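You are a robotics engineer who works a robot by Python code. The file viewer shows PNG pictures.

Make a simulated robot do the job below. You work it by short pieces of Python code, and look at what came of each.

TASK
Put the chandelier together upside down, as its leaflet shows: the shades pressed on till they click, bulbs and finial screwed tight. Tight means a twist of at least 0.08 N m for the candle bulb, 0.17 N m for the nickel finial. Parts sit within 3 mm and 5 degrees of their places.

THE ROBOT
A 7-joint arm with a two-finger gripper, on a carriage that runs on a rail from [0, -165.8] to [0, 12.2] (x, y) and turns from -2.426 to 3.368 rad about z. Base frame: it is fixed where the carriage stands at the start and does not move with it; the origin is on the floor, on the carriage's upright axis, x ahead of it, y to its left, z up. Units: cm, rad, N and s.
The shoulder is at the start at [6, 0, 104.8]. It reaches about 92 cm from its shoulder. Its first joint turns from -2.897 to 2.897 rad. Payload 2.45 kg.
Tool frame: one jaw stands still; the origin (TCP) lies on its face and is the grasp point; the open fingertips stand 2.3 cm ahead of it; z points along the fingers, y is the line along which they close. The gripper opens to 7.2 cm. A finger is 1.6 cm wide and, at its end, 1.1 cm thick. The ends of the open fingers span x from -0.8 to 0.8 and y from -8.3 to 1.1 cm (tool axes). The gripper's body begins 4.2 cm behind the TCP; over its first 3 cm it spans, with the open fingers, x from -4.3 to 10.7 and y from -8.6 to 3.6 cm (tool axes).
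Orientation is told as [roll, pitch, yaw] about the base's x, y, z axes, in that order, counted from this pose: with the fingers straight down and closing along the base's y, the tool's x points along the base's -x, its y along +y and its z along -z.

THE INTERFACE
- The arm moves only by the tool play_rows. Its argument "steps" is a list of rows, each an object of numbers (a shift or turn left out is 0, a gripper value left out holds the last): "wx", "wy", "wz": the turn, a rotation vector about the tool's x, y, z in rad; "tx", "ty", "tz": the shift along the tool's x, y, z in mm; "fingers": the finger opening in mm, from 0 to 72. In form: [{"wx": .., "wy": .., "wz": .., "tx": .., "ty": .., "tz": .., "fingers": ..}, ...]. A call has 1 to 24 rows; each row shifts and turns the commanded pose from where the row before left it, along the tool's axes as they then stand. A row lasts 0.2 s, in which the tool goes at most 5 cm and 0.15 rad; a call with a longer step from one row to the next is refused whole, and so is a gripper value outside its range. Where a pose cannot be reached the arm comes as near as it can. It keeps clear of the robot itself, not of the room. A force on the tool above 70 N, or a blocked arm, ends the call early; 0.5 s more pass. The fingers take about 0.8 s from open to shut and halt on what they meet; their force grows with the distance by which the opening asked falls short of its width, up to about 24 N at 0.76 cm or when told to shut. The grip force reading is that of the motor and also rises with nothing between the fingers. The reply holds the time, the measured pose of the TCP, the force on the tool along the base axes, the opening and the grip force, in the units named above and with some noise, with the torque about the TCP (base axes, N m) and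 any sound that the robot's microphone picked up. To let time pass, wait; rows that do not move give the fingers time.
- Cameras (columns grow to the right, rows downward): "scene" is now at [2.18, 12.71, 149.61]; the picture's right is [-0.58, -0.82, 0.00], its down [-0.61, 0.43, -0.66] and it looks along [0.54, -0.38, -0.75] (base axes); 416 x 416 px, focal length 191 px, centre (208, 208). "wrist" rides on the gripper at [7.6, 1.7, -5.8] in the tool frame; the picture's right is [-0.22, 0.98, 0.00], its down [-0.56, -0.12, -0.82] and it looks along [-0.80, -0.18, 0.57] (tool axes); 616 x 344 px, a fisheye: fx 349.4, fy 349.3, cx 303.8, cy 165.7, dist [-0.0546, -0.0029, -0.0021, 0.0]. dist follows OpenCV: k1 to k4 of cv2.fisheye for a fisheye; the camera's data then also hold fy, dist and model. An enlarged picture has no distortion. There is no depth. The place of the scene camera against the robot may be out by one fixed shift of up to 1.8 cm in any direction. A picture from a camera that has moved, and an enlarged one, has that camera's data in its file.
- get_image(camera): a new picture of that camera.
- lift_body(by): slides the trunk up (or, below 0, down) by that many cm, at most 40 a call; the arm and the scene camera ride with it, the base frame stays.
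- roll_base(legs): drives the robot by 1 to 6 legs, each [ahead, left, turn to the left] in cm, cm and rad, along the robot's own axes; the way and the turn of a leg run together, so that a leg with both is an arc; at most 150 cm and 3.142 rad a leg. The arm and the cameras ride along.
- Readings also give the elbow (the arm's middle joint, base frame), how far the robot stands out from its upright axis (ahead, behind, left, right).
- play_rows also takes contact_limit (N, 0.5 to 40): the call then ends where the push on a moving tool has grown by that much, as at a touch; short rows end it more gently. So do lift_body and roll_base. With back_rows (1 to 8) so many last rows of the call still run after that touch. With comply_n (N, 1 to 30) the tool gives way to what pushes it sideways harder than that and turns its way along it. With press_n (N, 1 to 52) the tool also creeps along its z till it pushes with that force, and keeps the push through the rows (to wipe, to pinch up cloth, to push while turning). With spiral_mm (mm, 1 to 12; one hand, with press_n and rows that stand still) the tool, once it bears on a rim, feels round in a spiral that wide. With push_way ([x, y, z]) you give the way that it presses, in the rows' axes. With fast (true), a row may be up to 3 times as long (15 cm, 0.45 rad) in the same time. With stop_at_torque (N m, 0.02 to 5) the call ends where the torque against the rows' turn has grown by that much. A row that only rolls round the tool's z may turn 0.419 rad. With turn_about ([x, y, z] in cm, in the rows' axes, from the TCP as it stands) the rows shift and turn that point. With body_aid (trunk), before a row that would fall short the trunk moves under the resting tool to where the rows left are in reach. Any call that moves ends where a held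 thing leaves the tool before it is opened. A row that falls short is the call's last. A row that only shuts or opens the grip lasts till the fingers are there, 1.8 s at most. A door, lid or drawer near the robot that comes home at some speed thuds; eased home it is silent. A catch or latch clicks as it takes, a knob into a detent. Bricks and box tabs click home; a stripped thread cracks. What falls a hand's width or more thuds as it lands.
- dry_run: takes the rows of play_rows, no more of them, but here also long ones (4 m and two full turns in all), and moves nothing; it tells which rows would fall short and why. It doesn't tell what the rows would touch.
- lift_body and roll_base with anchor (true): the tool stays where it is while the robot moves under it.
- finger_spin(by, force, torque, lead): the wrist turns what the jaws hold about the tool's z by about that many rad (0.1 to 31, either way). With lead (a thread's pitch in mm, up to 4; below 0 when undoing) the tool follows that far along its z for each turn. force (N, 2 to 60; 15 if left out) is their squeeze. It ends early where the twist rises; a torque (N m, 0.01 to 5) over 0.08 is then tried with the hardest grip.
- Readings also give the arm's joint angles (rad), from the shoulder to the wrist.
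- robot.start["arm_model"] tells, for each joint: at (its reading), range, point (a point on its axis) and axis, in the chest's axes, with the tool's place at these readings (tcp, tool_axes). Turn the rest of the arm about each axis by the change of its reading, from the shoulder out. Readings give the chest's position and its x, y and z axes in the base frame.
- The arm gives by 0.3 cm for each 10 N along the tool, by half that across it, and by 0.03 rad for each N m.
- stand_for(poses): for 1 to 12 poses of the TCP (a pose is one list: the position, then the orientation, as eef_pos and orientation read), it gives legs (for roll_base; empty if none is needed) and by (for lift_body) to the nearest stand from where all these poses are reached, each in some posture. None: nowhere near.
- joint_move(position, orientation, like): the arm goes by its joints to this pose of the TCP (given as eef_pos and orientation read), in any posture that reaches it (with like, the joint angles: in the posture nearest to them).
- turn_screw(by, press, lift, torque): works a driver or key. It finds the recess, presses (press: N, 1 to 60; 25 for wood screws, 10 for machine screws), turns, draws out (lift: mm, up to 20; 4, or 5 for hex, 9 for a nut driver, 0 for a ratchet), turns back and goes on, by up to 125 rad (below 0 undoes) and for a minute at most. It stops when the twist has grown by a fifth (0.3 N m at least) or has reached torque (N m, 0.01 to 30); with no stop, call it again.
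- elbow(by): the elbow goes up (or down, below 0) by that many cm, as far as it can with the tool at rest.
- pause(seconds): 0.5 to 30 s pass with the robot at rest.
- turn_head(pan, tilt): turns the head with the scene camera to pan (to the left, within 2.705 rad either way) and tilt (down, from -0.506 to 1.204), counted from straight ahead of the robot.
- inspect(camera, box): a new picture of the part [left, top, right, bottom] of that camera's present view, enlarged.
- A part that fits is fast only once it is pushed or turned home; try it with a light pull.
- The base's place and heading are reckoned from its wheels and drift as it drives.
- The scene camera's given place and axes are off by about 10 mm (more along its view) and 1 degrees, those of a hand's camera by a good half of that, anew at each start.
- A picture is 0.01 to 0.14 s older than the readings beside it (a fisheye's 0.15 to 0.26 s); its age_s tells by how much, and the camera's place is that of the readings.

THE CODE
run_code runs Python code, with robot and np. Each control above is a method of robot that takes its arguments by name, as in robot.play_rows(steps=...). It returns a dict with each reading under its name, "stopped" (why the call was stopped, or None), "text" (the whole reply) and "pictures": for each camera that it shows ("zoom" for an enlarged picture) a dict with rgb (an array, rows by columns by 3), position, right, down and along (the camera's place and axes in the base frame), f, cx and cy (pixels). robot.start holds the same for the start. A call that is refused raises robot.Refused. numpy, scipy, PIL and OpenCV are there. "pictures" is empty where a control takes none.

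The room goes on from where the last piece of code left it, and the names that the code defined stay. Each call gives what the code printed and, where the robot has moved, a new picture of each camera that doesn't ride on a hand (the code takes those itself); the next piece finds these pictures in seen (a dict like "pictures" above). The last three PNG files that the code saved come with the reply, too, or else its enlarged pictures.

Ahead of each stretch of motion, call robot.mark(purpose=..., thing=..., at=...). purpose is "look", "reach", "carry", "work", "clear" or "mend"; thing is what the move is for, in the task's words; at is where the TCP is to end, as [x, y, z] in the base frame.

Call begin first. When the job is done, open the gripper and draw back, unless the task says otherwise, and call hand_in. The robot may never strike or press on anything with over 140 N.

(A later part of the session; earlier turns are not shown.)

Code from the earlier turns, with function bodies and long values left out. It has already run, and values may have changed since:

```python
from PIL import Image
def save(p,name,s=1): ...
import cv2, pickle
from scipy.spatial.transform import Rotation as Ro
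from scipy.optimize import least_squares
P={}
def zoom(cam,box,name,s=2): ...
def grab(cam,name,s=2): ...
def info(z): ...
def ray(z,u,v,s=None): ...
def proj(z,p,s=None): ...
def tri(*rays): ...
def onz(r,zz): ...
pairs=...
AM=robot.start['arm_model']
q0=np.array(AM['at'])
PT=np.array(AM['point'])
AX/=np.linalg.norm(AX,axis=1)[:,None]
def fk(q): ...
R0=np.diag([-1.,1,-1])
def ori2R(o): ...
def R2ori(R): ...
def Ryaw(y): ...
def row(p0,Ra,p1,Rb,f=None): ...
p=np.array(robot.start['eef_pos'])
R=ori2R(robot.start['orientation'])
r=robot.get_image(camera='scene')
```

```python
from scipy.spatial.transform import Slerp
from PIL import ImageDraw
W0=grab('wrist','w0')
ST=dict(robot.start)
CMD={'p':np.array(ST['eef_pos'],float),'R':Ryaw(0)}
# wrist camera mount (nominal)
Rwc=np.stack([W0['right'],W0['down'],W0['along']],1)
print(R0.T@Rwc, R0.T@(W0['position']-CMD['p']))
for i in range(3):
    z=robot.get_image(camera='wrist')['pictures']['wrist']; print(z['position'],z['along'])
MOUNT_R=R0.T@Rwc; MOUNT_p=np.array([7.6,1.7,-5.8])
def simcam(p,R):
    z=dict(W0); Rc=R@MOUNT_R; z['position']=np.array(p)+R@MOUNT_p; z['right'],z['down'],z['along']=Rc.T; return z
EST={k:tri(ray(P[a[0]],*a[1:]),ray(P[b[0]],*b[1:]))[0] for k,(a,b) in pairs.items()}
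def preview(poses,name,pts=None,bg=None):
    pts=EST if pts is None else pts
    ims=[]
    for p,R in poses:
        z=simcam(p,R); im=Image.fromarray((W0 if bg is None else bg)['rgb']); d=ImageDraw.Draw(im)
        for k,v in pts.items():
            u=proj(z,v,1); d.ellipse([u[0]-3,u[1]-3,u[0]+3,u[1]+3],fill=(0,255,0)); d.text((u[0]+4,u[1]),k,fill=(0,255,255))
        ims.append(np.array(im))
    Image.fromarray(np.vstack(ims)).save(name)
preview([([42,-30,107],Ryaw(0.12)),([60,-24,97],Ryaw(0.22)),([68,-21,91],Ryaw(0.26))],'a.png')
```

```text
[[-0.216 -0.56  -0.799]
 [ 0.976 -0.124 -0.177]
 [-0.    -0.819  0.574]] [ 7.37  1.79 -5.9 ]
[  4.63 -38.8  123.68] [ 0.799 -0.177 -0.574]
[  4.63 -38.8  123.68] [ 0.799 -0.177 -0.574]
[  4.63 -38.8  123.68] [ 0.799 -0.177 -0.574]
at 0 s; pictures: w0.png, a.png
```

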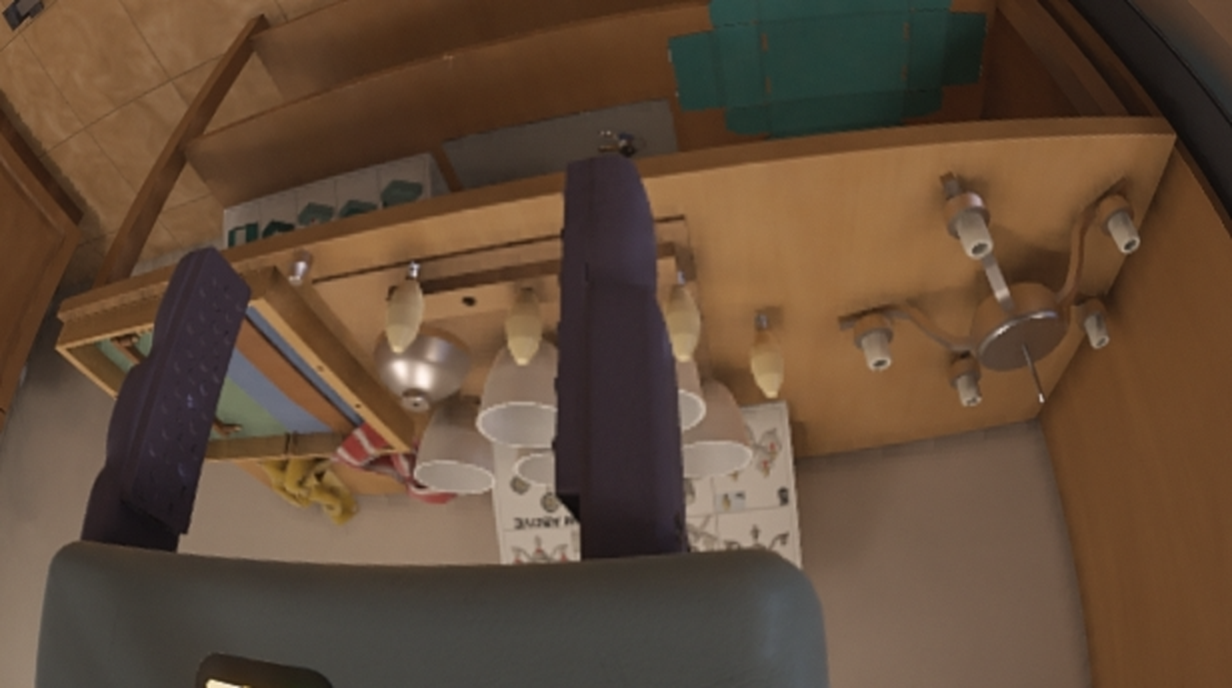

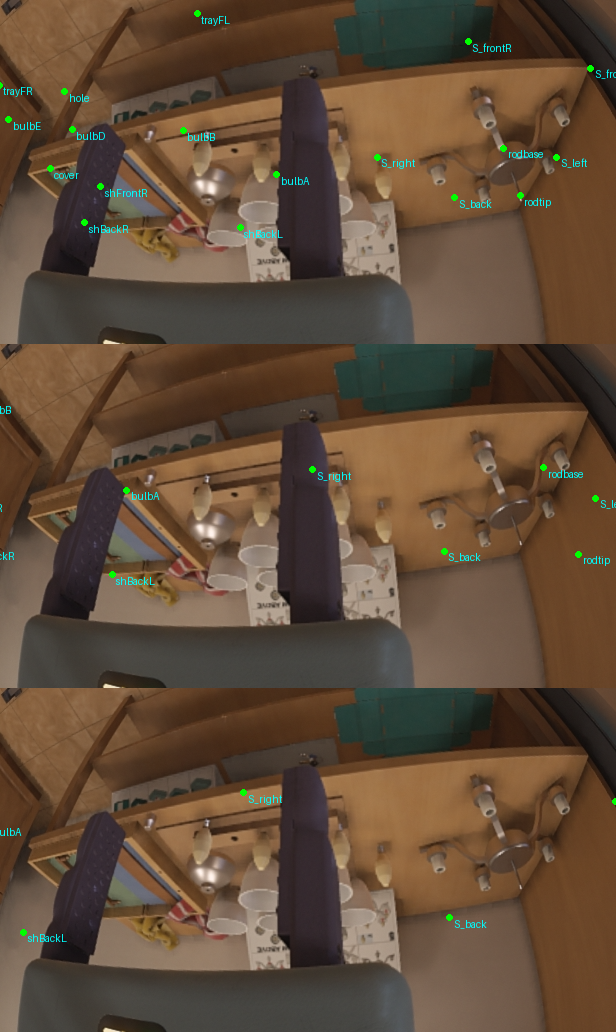

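```python
MOUNT_R=Ro.from_matrix(np.array(AM['tool_axes'])@Rwc).as_matrix()
def state():
    z=robot.get_image(camera='wrist')['pictures']['wrist']
    Rc=Ro.from_matrix(np.stack([z['right'],z['down'],z['along']],1)).as_matrix()
    R=Rc@MOUNT_R.T
    return np.array(z['position'])-R@MOUNT_p, R
CMD['p'],CMD['R']=state(); CMD['f']=72.
def plan(wps,v=4.5,w=0.13,rad=4.0,start=None,acc=1.6,nmax=24):
    """wps: list of (p,R[,fingers]); returns list of (p,R,f) per row, corners rounded, eased."""
    p0,Ra=(CMD['p'],CMD['R']) if start is None else start
    ps=[np.array(p0,float)];Rs=[Ra];fs=[CMD['f']]
    for wp in wps:
        ps.append(np.array(wp[0],float));Rs.append(wp[1]);fs.append(wp[2] if len(wp)>2 and wp[2] is not None else fs[-1])
    L=[max(np.linalg.norm(ps[i+1]-ps[i]),np.linalg.norm(Ro.from_matrix(Rs[i].T@Rs[i+1]).as_rotvec())*v/w,1e-3) for i in range(len(wps))]
    S=np.r_[0,np.cumsum(L)]; sl=Slerp(S,Ro.from_matrix(np.array(Rs))); ps=np.array(ps)
    lin=lambda s:np.array([np.interp(s,S,ps[:,k]) for k in range(3)])
    rads=rad if hasattr(rad,'__len__') else [rad]*len(S)
    def pos(s):
        for i in range(1,len(S)-1):
            r=min(rads[i-1],L[i-1]*(1 if i==1 else .5),L[i]*(1 if i==len(S)-2 else .5))
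            if r>0 and abs(s-S[i])<r:
                t=(s-S[i]+r)/(2*r); return (1-t)**2*lin(S[i]-r)+2*t*(1-t)*ps[i]+t*t*lin(S[i]+r)
        return lin(s)
    for n in range(1,200):
        sp=np.array([min(v,acc*(i+.6),acc*(n-i-.4)) for i in range(n)])
        if sp.sum()>=S[-1]: break
    ss=np.minimum(np.cumsum(sp)*S[-1]/sp.sum(),S[-1])
    return [(pos(s),sl(s).as_matrix(),float(np.interp(s,S,fs))) for s in ss]
def torows(tr,start=None):
    p,R=(CMD['p'],CMD['R']) if start is None else start; f=CMD['f']; rows=[]
    for i,(p1,R1,f1) in enumerate(tr):
        ff=None
        if f1 is not None and f1!=f:
            fe=tr[-1][2]
            if abs(f1-f)>=4 or f1==fe:
                ff=fe if abs(fe-f1)<4 else f1
                if f==fe and abs(fe-f1)<4: ff=None
            if ff is not None: f=ff
        rows.append(row(p,R,p1,R1,ff)); p,R=p1,R1
    return rows
def brief(r):
    ks=['time_s','ft_force','ft_torque','grip_width','finger_force','joint angles','elbow']
    std=set(ks)|{'stopped','text','pictures','eef_pos','orientation','trunk travel left (down, up)','robot x, y, heading','stands out','chest position','chest axes','head pan, tilt'}
    print('stopped:',r['stopped'],'|',' '.join(f"{k}={r.get(k)}" for k in ks),'| trunk',r.get('trunk travel left (down, up)'),'base',r.get('robot x, y, heading'))
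    for k in r:
        if k not in std: print('   ',k,':',r[k])
    p,R=state(); print('   tcp',p,'ori',R2ori(R),'| cmd',CMD['p'],R2ori(CMD['R']))
def run(tr,quiet=False,**kw):
    global LAST
    rows=torows(tr)
    for i in range(0,len(rows),24):
        r=robot.play_rows(steps=rows[i:i+24],**kw); LAST=r
        j=min(i+24,len(rows))-1
        CMD['p'],CMD['R']=np.array(tr[j][0]),tr[j][1]
        if tr[j][2] is not None: CMD['f']=tr[j][2]
        if r['stopped']: break
    if not quiet: brief(r)
    if r['stopped']: CMD['p'],CMD['R']=state()
    return r
def go(wps,v=4.5,w=0.13,rad=4.0,acc=1.6,quiet=False,**kw): return run(plan(wps,v,w,rad,acc=acc),quiet=quiet,**kw)
def dry(wps):
    p,R=CMD['p'],CMD['R'];rows=[]
    for wp in wps: rows.append(row(p,R,wp[0],wp[1])); p,R=wp[0],wp[1]
    t=robot.dry_run(steps=rows)['text']; print(t); return 'every row is in reach' in t
wp=[([41,-30,106],Ryaw(0.2))]
if dry(wp):
    robot.mark(purpose='reach',thing='chandelier body (right cup)',at=[69.7,-21,84])
    r=go(wp)
grab('wrist','w1')
```

```text
every row is in reach
stopped: None | time_s=2.5 ft_force=[-0.2, -0.9, -0.5] ft_torque=[0.04, 0.06, 0.01] grip_width=7.2 finger_force=0.0 joint angles=[0.944, 0.387, 0.302, 1.873, -0.424, 1.052, -1.056] elbow=[18.24, -14.32, 141.06] | trunk [-53.1, 5.9] base [0.06, -0.08, -0.002]
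    joints allow a turn about the tool's z of : [6.283, -2.443]
   tcp [ 40.998 -29.966 105.83 ] ori [-0.001 -0.004  0.197] | cmd [ 41. -30. 106.] [0.  0.  0.2]
at 2 s; pictures: scene, w1.png
```

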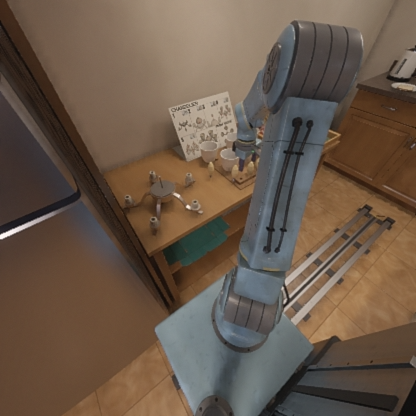

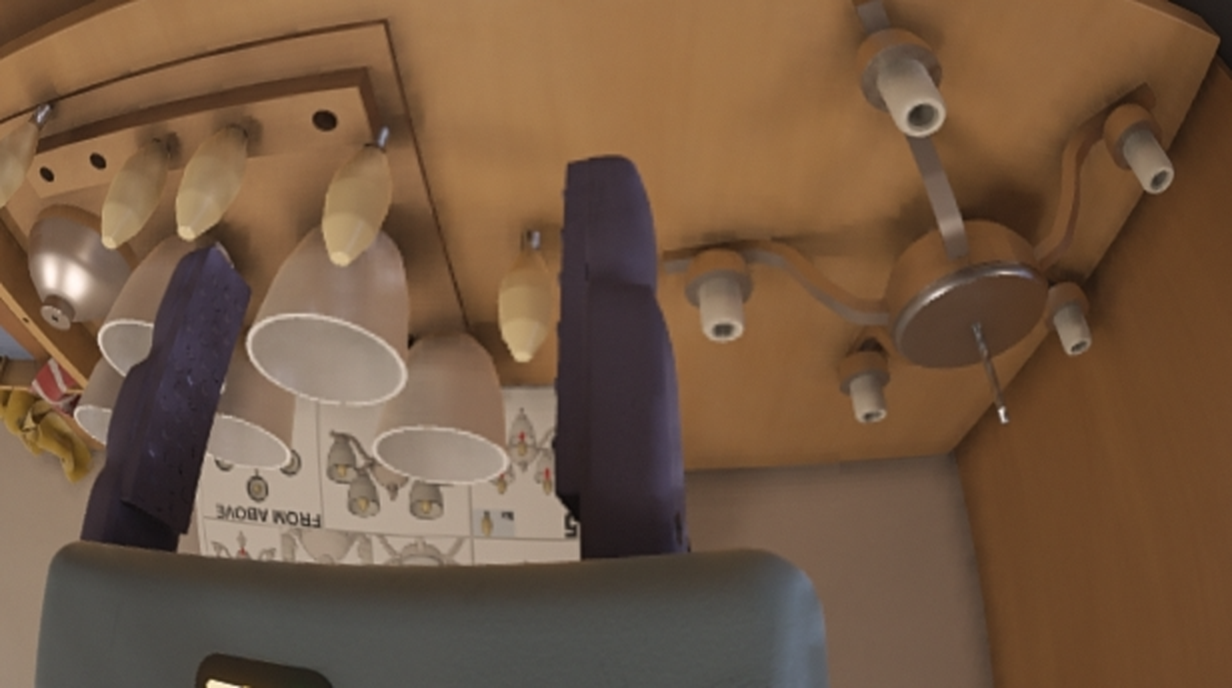

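```python
from scipy.ndimage import map_coordinates, gaussian_filter
def zoomat(cam,u,v,half):
    W,H=(616,344) if cam=='wrist' else (416,416)
    half=int(half); l=int(np.clip(u-half,0,W-2*half)); t=int(np.clip(v-half,0,H-2*half))
    z=robot.inspect(camera=cam,box=[l,t,l+2*half,t+2*half])['pictures']['zoom']; z['s']=1; return z
def sample(z,pts):
    uv=proj(z,pts.reshape(-1,3),1).reshape(-1,2)
    o=np.stack([map_coordinates(z['rgb'][...,c].astype(float),[uv[:,1]-.5,uv[:,0]-.5],order=1,mode='nearest') for c in range(3)],-1)
    return o.reshape(pts.shape[:-1]+(3,))
def rect(z,c,half,n=240):
    g=(np.arange(n)+.5)/n*2*half-half
    X,Y=np.meshgrid(-g,-g,indexing='ij')   # up=+x, left=+y
    return sample(z,np.stack([c[0]+X,c[1]+Y,np.full_like(X,c[2])],-1))
def fitcirc(z,c,r,sign=-1,band=0.3,angs=None,fixr=False,it=3):
    c=np.array(c,float); A=np.linspace(0,2*np.pi,90,endpoint=False) if angs is None else np.radians(angs)
    for k in range(it):
        rr=np.linspace(max(r-band,0.02),r+band,61)
        pts=c+np.stack([np.outer(np.cos(A),rr),np.outer(np.sin(A),rr),np.zeros((len(A),61))],-1)
        I=sample(z,pts)
        G=np.gradient(gaussian_filter(I,(0.7,1.5,0),mode='nearest'),axis=1)
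        G=np.linalg.norm(G,axis=2) if sign==0 else sign*G.mean(2)
        j=G.argmax(1); wt=np.clip(G.max(1),0,None); wt=np.sqrt(np.minimum(wt/(np.median(wt)+1e-9),1.3))*((j>0)&(j<60))
        E=pts[np.arange(len(A)),j,:2]
        s=least_squares(lambda x:np.r_[wt*(np.linalg.norm(E-x[:2],axis=1)-(r if fixr else x[2])),1e-3*(x[2]-r)],[c[0],c[1],r],loss='cauchy',f_scale=band/8)
        c[:2]=s.x[:2]; r=r if fixr else s.x[2]; band*=0.7
    return c,r,E
def tile(z,c,r,E,label,n=240,half=None):
    half=r*1.7 if half is None else half
    im=Image.fromarray(np.clip(rect(z,c,half,n)*1.25,0,255).astype(np.uint8)); d=ImageDraw.Draw(im); k=n/2/half
    if E is not None:
        for e in E: u=n/2-(e[1]-c[1])*k; v=n/2-(e[0]-c[0])*k; d.point([u,v],fill=(255,0,0))
    for a in np.linspace(0,2*np.pi,36): d.point([n/2+r*k*np.cos(a),n/2+r*k*np.sin(a)],fill=(0,255,0))
    d.line([n/2-4,n/2,n/2+4,n/2],fill=(0,255,0)); d.line([n/2,n/2-4,n/2,n/2+4],fill=(0,255,0)); d.text((2,2),label+' r=%.2f'%r,fill=(0,255,255))
    return np.array(im)
def montage(ts,name,cols=6):
    ts=list(ts); cols=min(cols,len(ts))
    while len(ts)%cols: ts.append(np.zeros_like(ts[0]))
    Image.fromarray(np.vstack([np.hstack(ts[i:i+cols]) for i in range(0,len(ts),cols)])).save(name)
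def kind(k):
    if k.startswith('S_'): return (0.85,1,0.3)
    if k.startswith('hole'): return (0.8,1,0.35)
    if k.startswith('sh'): return (5.5,-1,0.5)
    if k=='cover': return (0.33,1,0.22)
    return None
OBS={}  # (view,point)->(campos,Rcam,xy)
VIEWS={}
def addobs(view,cam,stand,k,z,pt):
    Rc=np.stack([z['right'],z['down'],z['along']],1); q=Rc.T@(pt-z['position'])
    VIEWS[view]=dict(cam=cam,stand=stand,p=np.array(z['position']),R=Ro.from_matrix(Rc).as_matrix()); OBS[(view,k)]=q/np.linalg.norm(q)
Z0={'S_':86.8,'hole':82.6,'sh':90.2,'cover':86.5,'bulb':90,'rodtip':96.1,'rodbase':89.2,'tray':80.8,'tab':80.2}
def z0(k): return [v for a,v in Z0.items() if k.startswith(a)][0]
def measure(view,cam,stand,k,z,c,ts):
    kd=kind(k)
    if kd: c,r,E=fitcirc(z,c,kd[0],kd[1],kd[2]); ts.append(tile(z,c,r,E,view+' '+k,200,half=max(1.8,r*1.2)))
    else: ts.append(tile(z,c,.5,None,view+' '+k,200,half=2))
    addobs(view,cam,stand,k,z,c)
pairs['shFrontL']=(('s0b',293,409),None); pairs['shBackM']=(('s0b',328,266),None); pairs['hole1']=(('s0b',382,613),None); pairs['hole5']=(('s0b',641,477),None); pairs['bulbC']=(('s0b',470,477),None)
ts=[]
for k,ab in pairs.items():
    for o,view,cam in zip(ab,['s0','w0'],['scene','wrist']):
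        if o: measure(view,cam,0,k,P[o[0]],onz(ray(P[o[0]],*o[1:]),z0(k)),ts)
montage(ts,'a.png',7)
g1={'S_frontR':(922,116),'S_frontL':(1159,180),'S_left':(1079,346),'S_back':(873,415),'S_right':(724,329),'rodtip':(1005,420),'rodbase':(977,326),'cover':(55,317),'bulbD':(109,242),'bulbC':(187,233),'bulbB':(341,258),'bulbA':(523,356),'hole':(98,161),'hole5':(47,174),'hole1':(324,120),'trayFL':(385,25),'shFrontL':(328,357),'shBackL':(441,453)}
ts=[];Z1={}
for k,(u,v) in g1.items():
    z=zoomat('wrist',u/2,v/2,60 if k.startswith('sh') else 30); Z1[k]=z
    measure('w1','wrist',0,k,z,onz(ray(P['w1'],u,v),z0(k)),ts)
montage(ts,'b.png',6)
```

```text
at 2 s; pictures: a.png, b.png
```

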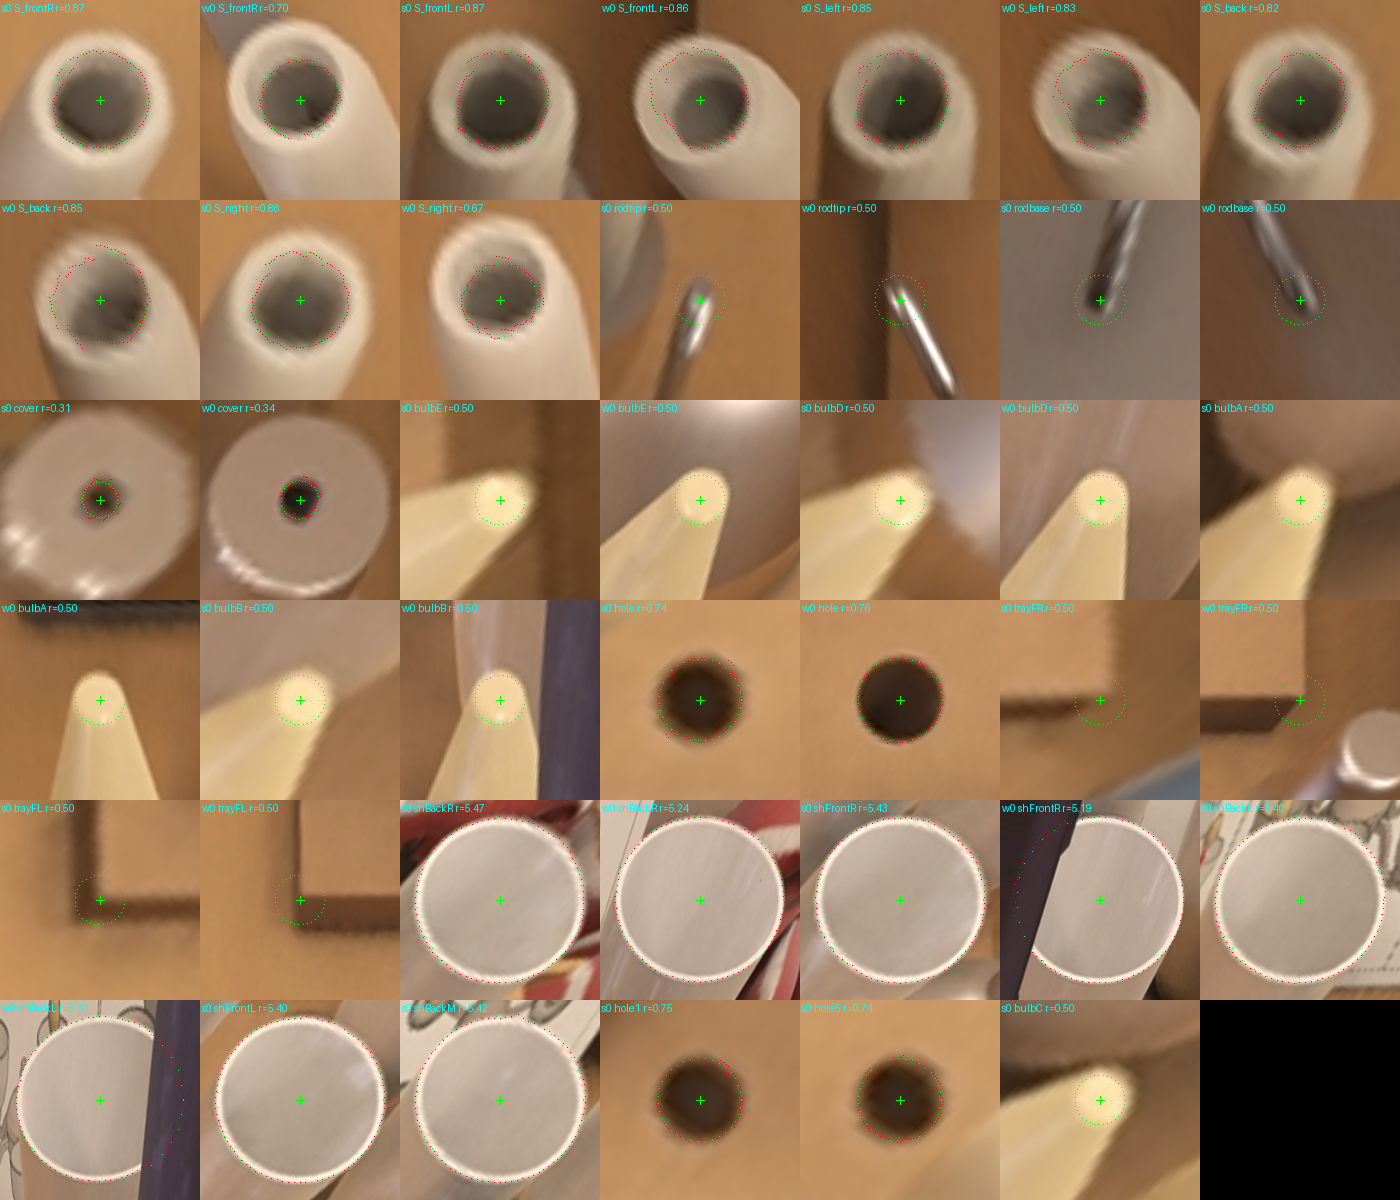

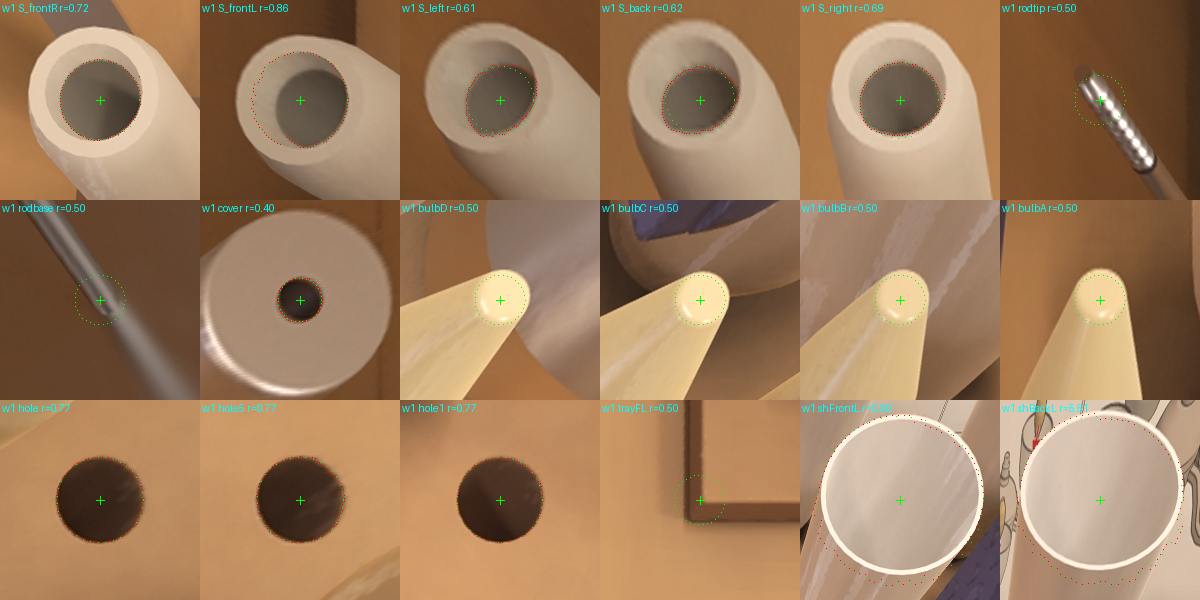

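```python
from scipy.optimize import minimize
def hough(z,c,rings,search=0.5,scales=(0.96,0.98,1,1.02,1.04),res=None,blur=None,freescale=True):
    """rings: (r,sign,halfspan_deg about the direction away from camera [,weight])"""
    c=np.array(c,float); rm=max(r[0] for r in rings); half=rm*1.1+search+0.3; res=res or (0.02 if rm<3 else 0.04); n=int(2*half/res); res=2*half/n
    I=rect(z,c,half,n); I=gaussian_filter(np.log(I[...,2]*.6+I[...,1]*.4+10),blur or 1.5)
    gx,gy=np.gradient(I); gx=-gx; gy=-gy; mag=np.hypot(gx,gy); m0=np.percentile(mag,93)+1e-6
    sc=1/np.sqrt(m0*(mag+m0)); gx*=sc; gy*=sc
    away=np.arctan2(*(c-z['position'])[[1,0]])
    A=np.concatenate([away+np.radians(np.linspace(-r[2],r[2],int(r[2]/3))) for r in rings]); RR=np.concatenate([[r[0]]*int(r[2]/3) for r in rings]); SG=np.concatenate([[r[1]]*int(r[2]/3) for r in rings])
    def score(dx,dy,s):
        X=np.asarray(dx)[...,None]+s*RR*np.cos(A); Y=np.asarray(dy)[...,None]+s*RR*np.sin(A); ij=[(half-X)/res-.5,(half-Y)/res-.5]
        g=map_coordinates(gx,ij,order=1)*np.cos(A)+map_coordinates(gy,ij,order=1)*np.sin(A)
        return np.where(SG==0,np.abs(g),np.maximum(g*SG,-0.1)).mean(-1)
    g=np.arange(-search,search+1e-6,max(res*1.5,search/25)); DX,DY=np.meshgrid(g,g); best=None
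    for s in scales:
        S=score(DX,DY,s); i=S.argmax()
        if best is None or S.flat[i]>best[0]: best=(S.flat[i],DX.flat[i],DY.flat[i],s)
    x0=np.array(best[1:]); o=minimize(lambda x:-score(x[0],x[1],x[2] if freescale else x0[2]),x0,method='Nelder-Mead',options=dict(initial_simplex=x0+np.vstack([np.zeros(3),np.diag([res,res,.01])]),xatol=1e-3,fatol=1e-5))
    c[:2]+=o.x[:2]; return c,(o.x[2] if freescale else x0[2]),-o.fun
RINGS={'S_':[(1.2,-1,120),(0.88,1,180)],'hole':[(0.76,1,180)],'sh':[(5.27,-1,180),(4.97,1,180)],'cover':[(0.38,1,180),(1.62,0,180)],'bulb':[(0.55,-1,100)],'fin':[(1.0,0,180)]}
def rings(k):
    for a,v in RINGS.items():
        if k.startswith(a): return v
def measure(view,cam,stand,k,z,c,ts,search=None):
    rg=rings(k)
    if rg:
        if k.startswith('bulb'): c,s,q=hough(z,c,rg,search or .4,scales=(1,),freescale=False)
        else: c,s,q=hough(z,c,rg,search or (1.2 if k.startswith('sh') else .5))
        r=rg[0][0]*s; ts.append(tile(z,c,r,None,view+' '+k+' q%.2f'%q,200,half=max(1.8,r*1.2)))
    else: ts.append(tile(z,c,.2,None,view+' '+k,200,half=2))
    addobs(view,cam,stand,k,z,c); return c
ts=[]
pairs['rodtip']=(('s0c',369.5,215.5),('w0a',590.5,908.5)); pairs['trayFR']=(('s0b',788,476.5),('w0b',265.5,296.5))
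for k,ab in pairs.items():
    for o,view,cam in zip(ab,['s0','w0'],['scene','wrist']):
        if o: measure(view,cam,0,k,P[o[0]],onz(ray(P[o[0]],*o[1:]),z0(k)),ts)
montage(ts,'a.png',8); ts=[]
for k,(u,v) in g1.items():
    c=onz(ray(P['w1'],u,v),z0(k))+{'rodtip':np.array([.52,.35,0]),'rodbase':np.array([-.15,-.15,0]),'trayFL':np.array([-.04,-.04,0])}.get(k,0)
    measure('w1','wrist',0,k,Z1[k],c,ts)
montage(ts,'b.png',6)
CAL={'wrist':np.zeros(6),'scene':np.zeros(6)}; STANDS={0:np.zeros(3)}; STANDY={0:0.}
def campose(V,cal=None,stands=None):
    cal=CAL if cal is None else cal; stands=STANDS if stands is None else stands
    e=cal[V['cam']]; p=V['p']+V['R']@e[:3]; R=V['R']@Ro.from_rotvec(e[3:]).as_matrix()
    s=stands[V['stand']]; o=np.array([0,STANDY[V['stand']],0]); Rz=Ro.from_rotvec([0,0,s[2]]).as_matrix()
    return Rz@(p-o)+o+[s[0],s[1],0], Rz@R
EXTRA=[]
def BA(show=True):
    global COV
    names=sorted({k for v,k in OBS}); st=[s for s in STANDS if s!=0]
    for k in names:
        if k not in EST:
            v=[v for v,kk in OBS if kk==k][0]; p,R=campose(VIEWS[v]); EST[k]=onz((p,R@OBS[(v,k)]),z0(k))
    def unpack(x):
        cal={'wrist':x[:6],'scene':x[6:12]}; sd={0:np.zeros(3)}; sd.update({s:x[12+3*i:15+3*i] for i,s in enumerate(st)}); o=12+3*len(st)
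        return cal,sd,{k:x[o+3*i:o+3*i+3] for i,k in enumerate(names)}
    def f(x,det=False):
        cal,sd,pt=unpack(x); res=[cal['wrist']/([.5]*3+[.009]*3),cal['scene']/([1.4]*3+[.017]*3)]+[sd[s]/[.2,.3,.004] for s in st]
        cp={v:campose(V,cal,sd) for v,V in VIEWS.items()}; D={}
        for (v,k),d in OBS.items():
            p,R=cp[v]; q=R.T@(pt[k]-p); L=np.linalg.norm(q); e=(q/L-d)*L; D[(v,k)]=np.linalg.norm(e); res.append(e/(0.02+0.0005*L))
        for k in names: res.append([(pt[k][2]-z0(k))/20])
        for g in EXTRA: res.append(np.atleast_1d(g(pt,cal,sd)))
        return D if det else np.concatenate(res)
    x0=np.concatenate([CAL['wrist'],CAL['scene']]+[STANDS[s] for s in st]+[EST[k] for k in names])
    s=least_squares(f,x0,x_scale='jac'); s=least_squares(f,s.x,loss='soft_l1',f_scale=2,x_scale='jac',max_nfev=15)
    cal,sd,pt=unpack(s.x); CAL.update(cal); STANDS.update(sd); EST.update(pt)
    sg=np.sqrt(np.diag(np.linalg.inv(s.jac.T@s.jac))); c2,s2,p2=unpack(sg)
    if show:
        for k in cal: print(k,np.round(cal[k],4),'+-',c2[k])
        for k in st: print('stand',k,np.round(sd[k],4),'+-',s2[k])
        for k in names: print(k,pt[k],'+-',np.round(p2[k],2))
    D=f(s.x,True); print('cost',s.cost,'worst',[(k,round(D[k],2)) for k in sorted(D,key=D.get)[::-1][:6]])
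SN=['S_back','S_left','S_frontL','S_frontR','S_right']
def samez(ks,s=0.03): return lambda pt,cal,sd:(np.array([pt[k][2] for k in ks])-np.mean([pt[k][2] for k in ks]))/s
EXTRA[:]=[samez(SN),samez(['hole','hole1','hole5']),samez(['trayFR','trayFL']),samez(['shFrontL','shFrontR','shBackM'],.1),
  lambda pt,cal,sd:(np.mean([pt[k][:2] for k in SN],0)-pt['rodtip'][:2])/.05, lambda pt,cal,sd:(pt['rodbase'][:2]-pt['rodtip'][:2])/.05]
BA()
C=np.mean([EST[k] for k in SN],0); print(C,[(round(np.linalg.norm(EST[k]-C),2),round(np.degrees(np.arctan2(*(EST[k]-C)[[1,0]])),1)) for k in SN])
```

```text
wrist [-0.19   0.211  0.156 -0.005  0.003  0.009] +- [0.464 0.481 0.47  0.002 0.003 0.003]
scene [-0.62   1.539 -0.313 -0.002  0.003  0.024] +- [0.422 0.499 0.443 0.003 0.003 0.003]
S_back [83.184 -8.714 86.71 ] +- [0.54 0.48 0.5 ]
S_frontL [54.477  4.266 86.7  ] +- [0.42 0.41 0.5 ]
S_frontR [ 52.303 -15.061  86.706] +- [0.46 0.45 0.5 ]
S_left [73.544  8.193 86.705] +- [0.48 0.44 0.5 ]
S_right [ 70.048 -23.097  86.71 ] +- [0.53 0.49 0.5 ]
bulbA [ 67.944 -35.603  89.641] +- [0.56 0.52 0.5 ]
bulbB [ 57.6   -43.476  90.419] +- [0.55 0.52 0.5 ]
bulbC [ 54.892 -51.804  90.326] +- [0.85 0.86 0.81]
bulbD [ 54.729 -57.717  90.437] +- [0.58 0.55 0.5 ]
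bulbE [ 50.364 -68.235  90.446] +- [0.62 0.58 0.52]
cover [ 65.087 -74.051  87.566] +- [0.65 0.61 0.51]
hole [ 54.677 -63.716  82.682] +- [0.6  0.56 0.51]
hole1 [ 54.766 -45.627  82.683] +- [0.55 0.52 0.51]
hole5 [ 54.641 -69.754  82.683] +- [0.62 0.59 0.51]
rodbase [66.655 -6.86  88.98 ] +- [0.48 0.45 0.5 ]
rodtip [66.67  -6.871 96.083] +- [0.48 0.45 0.49]
shBackL [ 79.979 -43.25   90.901] +- [0.61 0.56 0.51]
shBackM [ 78.809 -61.383  90.698] +- [0.69 0.65 0.53]
shBackR [ 78.764 -74.944  90.681] +- [0.71 0.65 0.53]
shFrontL [ 66.857 -47.751  90.706] +- [0.61 0.56 0.52]
shFrontR [ 66.775 -61.313  90.69 ] +- [0.63 0.58 0.51]
trayFL [ 50.341 -41.637  80.54 ] +- [0.54 0.5  0.51]
trayFR [ 50.072 -80.709  80.543] +- [0.66 0.6  0.51]
cost 13.35811871971915 worst [(('w0', 'shBackL'), np.float64(0.11)), (('w0', 'rodbase'), np.float64(0.08)), (('s0', 'rodtip'), np.float64(0.07)), (('w1', 'shBackL'), np.float64(0.07)), (('w1', 'rodbase'), np.float64(0.06)), (('s0', 'cover'), np.float64(0.06))]
[66.711 -6.883 86.706] [(np.float64(16.57), np.float64(-6.3)), (np.float64(16.55), np.float64(65.6)), (np.float64(16.55), np.float64(137.7)), (np.float64(16.57), np.float64(-150.4)), (np.float64(16.55), np.float64(-78.4))]
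at 2 s; pictures: a.png, b.png
```

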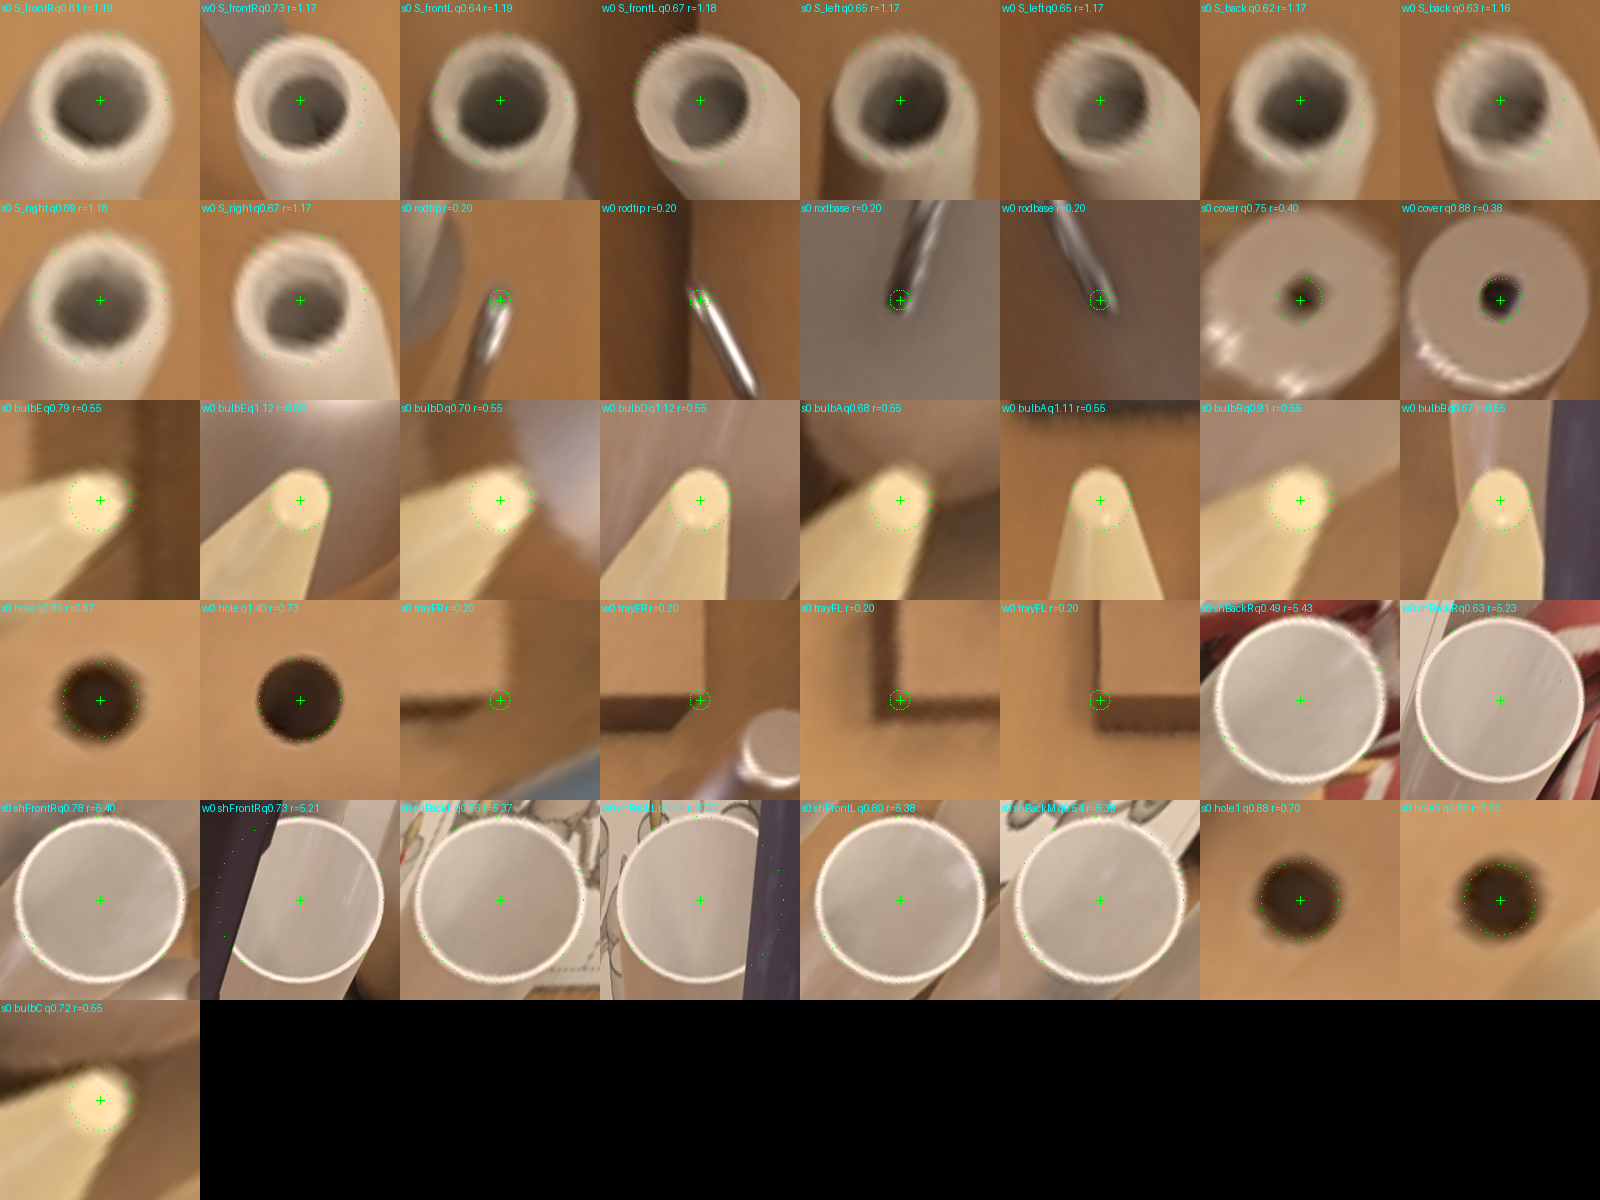

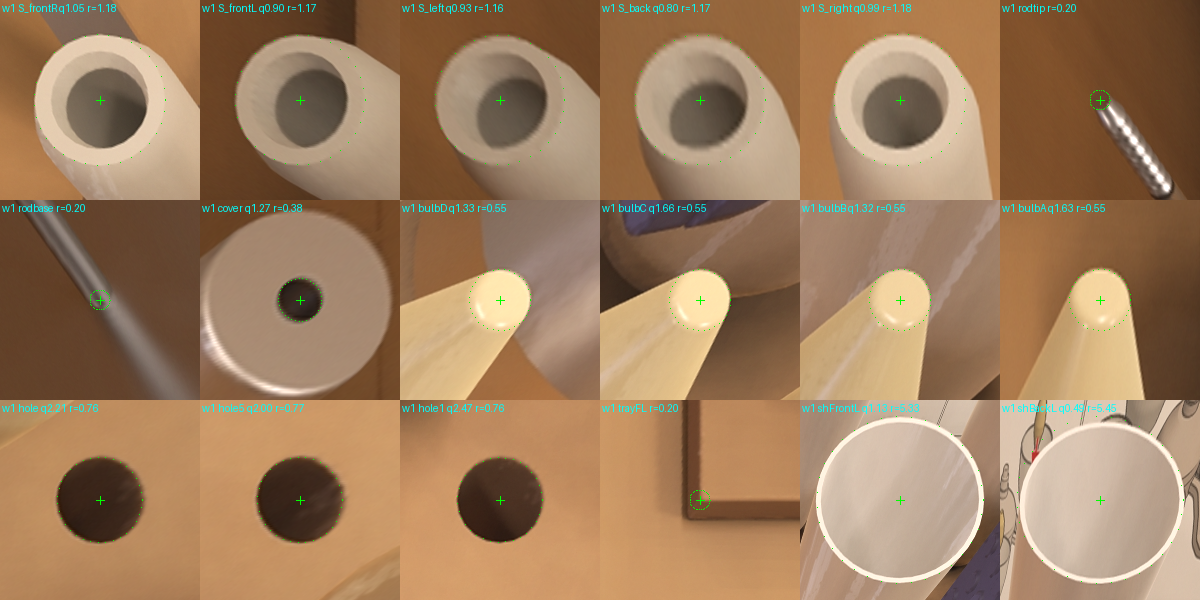

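```python
STAND=0
def cor(z,cam,stand=None):
    Rc=Ro.from_matrix(np.stack([z['right'],z['down'],z['along']],1)).as_matrix()
    p,R=campose(dict(cam=cam,stand=STAND if stand is None else stand,p=np.array(z['position']),R=Rc)); y=dict(z); y['position']=p; y['right'],y['down'],y['along']=R.T; return y
def overlay(z,polys,name=None,s=2,gain=1.3):
    im=Image.fromarray(np.clip(z['rgb']*gain,0,255).astype(np.uint8)); im=im.resize((int(im.width*s),int(im.height*s)),Image.LANCZOS); d=ImageDraw.Draw(im)
    for pl in polys:
        uv=np.atleast_2d(proj(z,np.array(pl),s))
        if len(uv)==1: u,v=uv[0]; d.line([u-5,v,u+5,v],fill=(0,255,0)); d.line([u,v-5,u,v+5],fill=(0,255,0))
        elif len(uv)>20:
            for u,v in uv: d.ellipse([u-.8,v-.8,u+.8,v+.8],fill=(0,255,0))
        else: d.line([tuple(x) for x in uv],fill=(0,255,0))
    if name: im.save(name)
    return np.array(im)
def circ(c,r,R=np.eye(3),n=48):
    a=np.linspace(0,2*np.pi,n,endpoint=False); return np.array(c)+(R@np.stack([r*np.cos(a),r*np.sin(a),0*a])).T
def fingers(p,R,w):
    o=[]
    for y0,y1 in[(0,1.1),(-w,-w-1.1)]:
        o.append([p+R@np.array(v) for v in [(-.8,y0,-1),(-.8,y0,2.3),(-.8,y1,2.3),(.8,y1,2.3),(.8,y0,2.3),(-.8,y0,2.3),(.8,y0,2.3),(.8,y0,-1)]])
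    return o
p,R=state()
z=cor(zoomat('wrist',305,125,60),'wrist'); overlay(z,fingers(p,R,7.2),'a.png',1.5,1.8); ZF=z
S=robot.get_image(camera='scene')['pictures']['scene']; u=proj(cor(S,'scene'),p+[0,-3,4],1)
z=cor(zoomat('scene',*u,28),'scene'); overlay(z,fingers(p,R,7.2),'b.png',2.5,1.6)
z=cor(zoomat('wrist',448,40,45),'wrist'); c=EST['S_frontR']
overlay(z,[circ(c,1.18),circ(c-[0,0,3.5],1.42),circ(c-[0,0,3.5],2.45),circ(c-[0,0,5.5],2.45)],'c.png',1.5)
for k,(a,b) in {'tabFL':(('s0e',334,397),('w0a',1215,173)),'tabBL':(('s0f',386,401),('w0a',570,943))}.items():
    print(k,*tri(ray(cor(P[a[0]],'scene'),*a[1:]),ray(cor(P[b[0]],'wrist'),*b[1:])))
# panel's front edge (vertical line) from two views
def vline(*rs):
    A=[[d[1],-d[0]] for o,d in rs]; b=[d[1]*o[0]-d[0]*o[1] for o,d in rs]; return np.linalg.lstsq(np.array(A),np.array(b),rcond=None)[0]
print('panel',vline(ray(cor(P['s0e'],'scene'),335,462),ray(cor(P['s0f'],'scene'),150,0),ray(cor(P['w0d'],'wrist'),616,596),ray(cor(P['w0d'],'wrist'),293,320)))
print('table front',[onz(ray(cor(P['w0a'],'wrist'),0,377),79.9),onz(ray(cor(P['w0b'],'wrist'),0,198),79.9)])
```

```text
tabFL [45.672 12.353 79.846] [0.01, 0.01]
tabBL [107.562  12.054  80.284] [0.04, 0.04]
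panel [47.572 13.388]
table front [array([ 45.35 , -29.595,  79.9  ]), array([ 45.109, -86.017,  79.9  ])]
at 2 s; pictures: a.png, b.png, c.png
```

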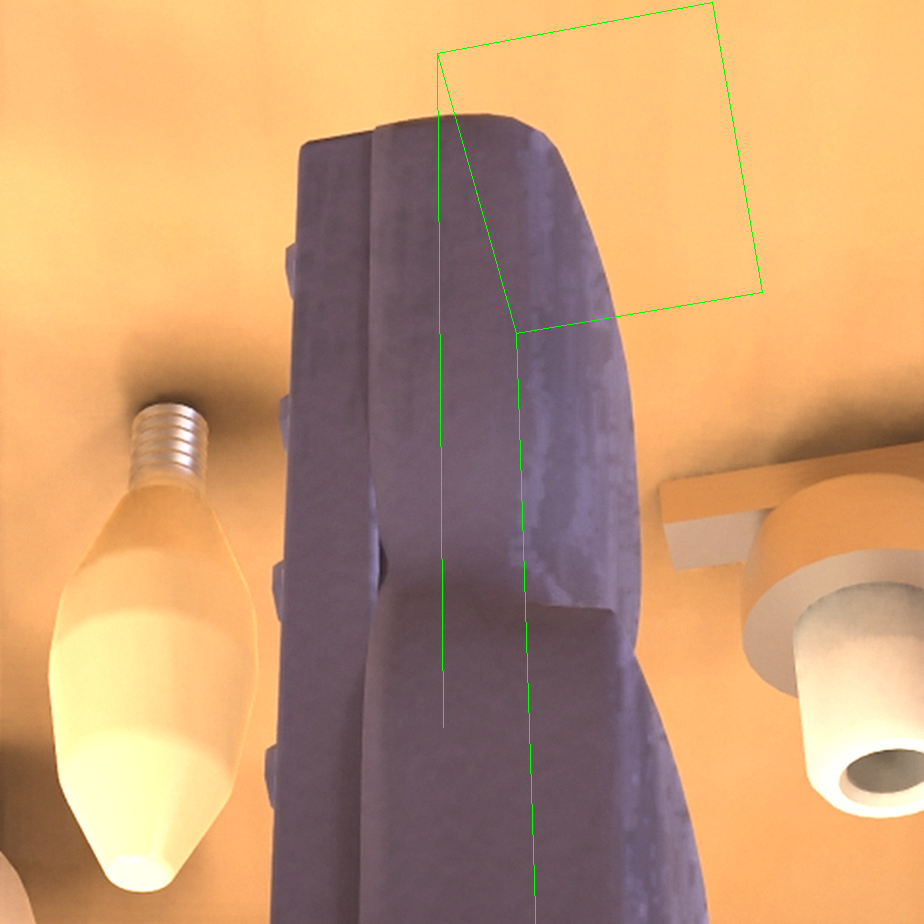

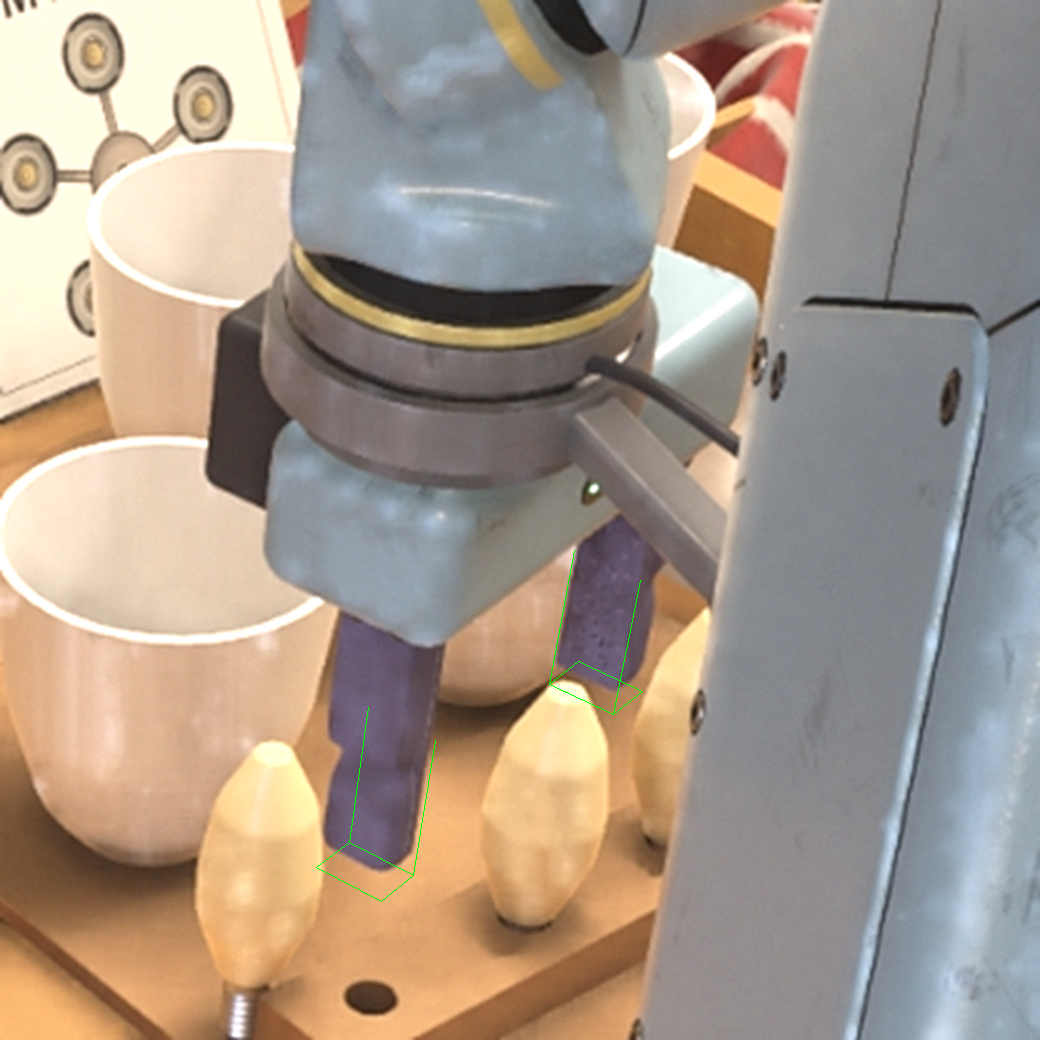

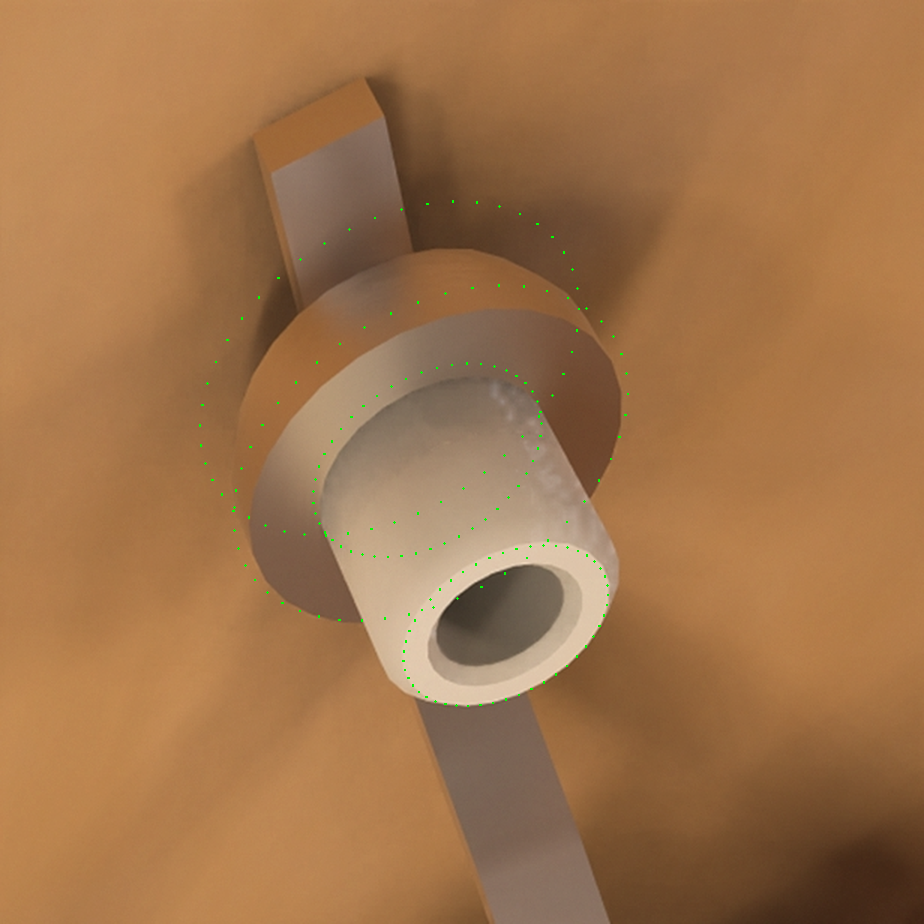

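```python
ZF=zoomat('wrist',305,125,60); ZM=zoomat('wrist',100,160,50); overlay(ZM,[],'a.png',1.5,2.2)
ZS=zoomat('scene',*u,28)
z=zoomat('scene',250,125,50); overlay(z,[],'b.png',2,1.3)
```

```text
at 2 s; pictures: a.png, b.png
```

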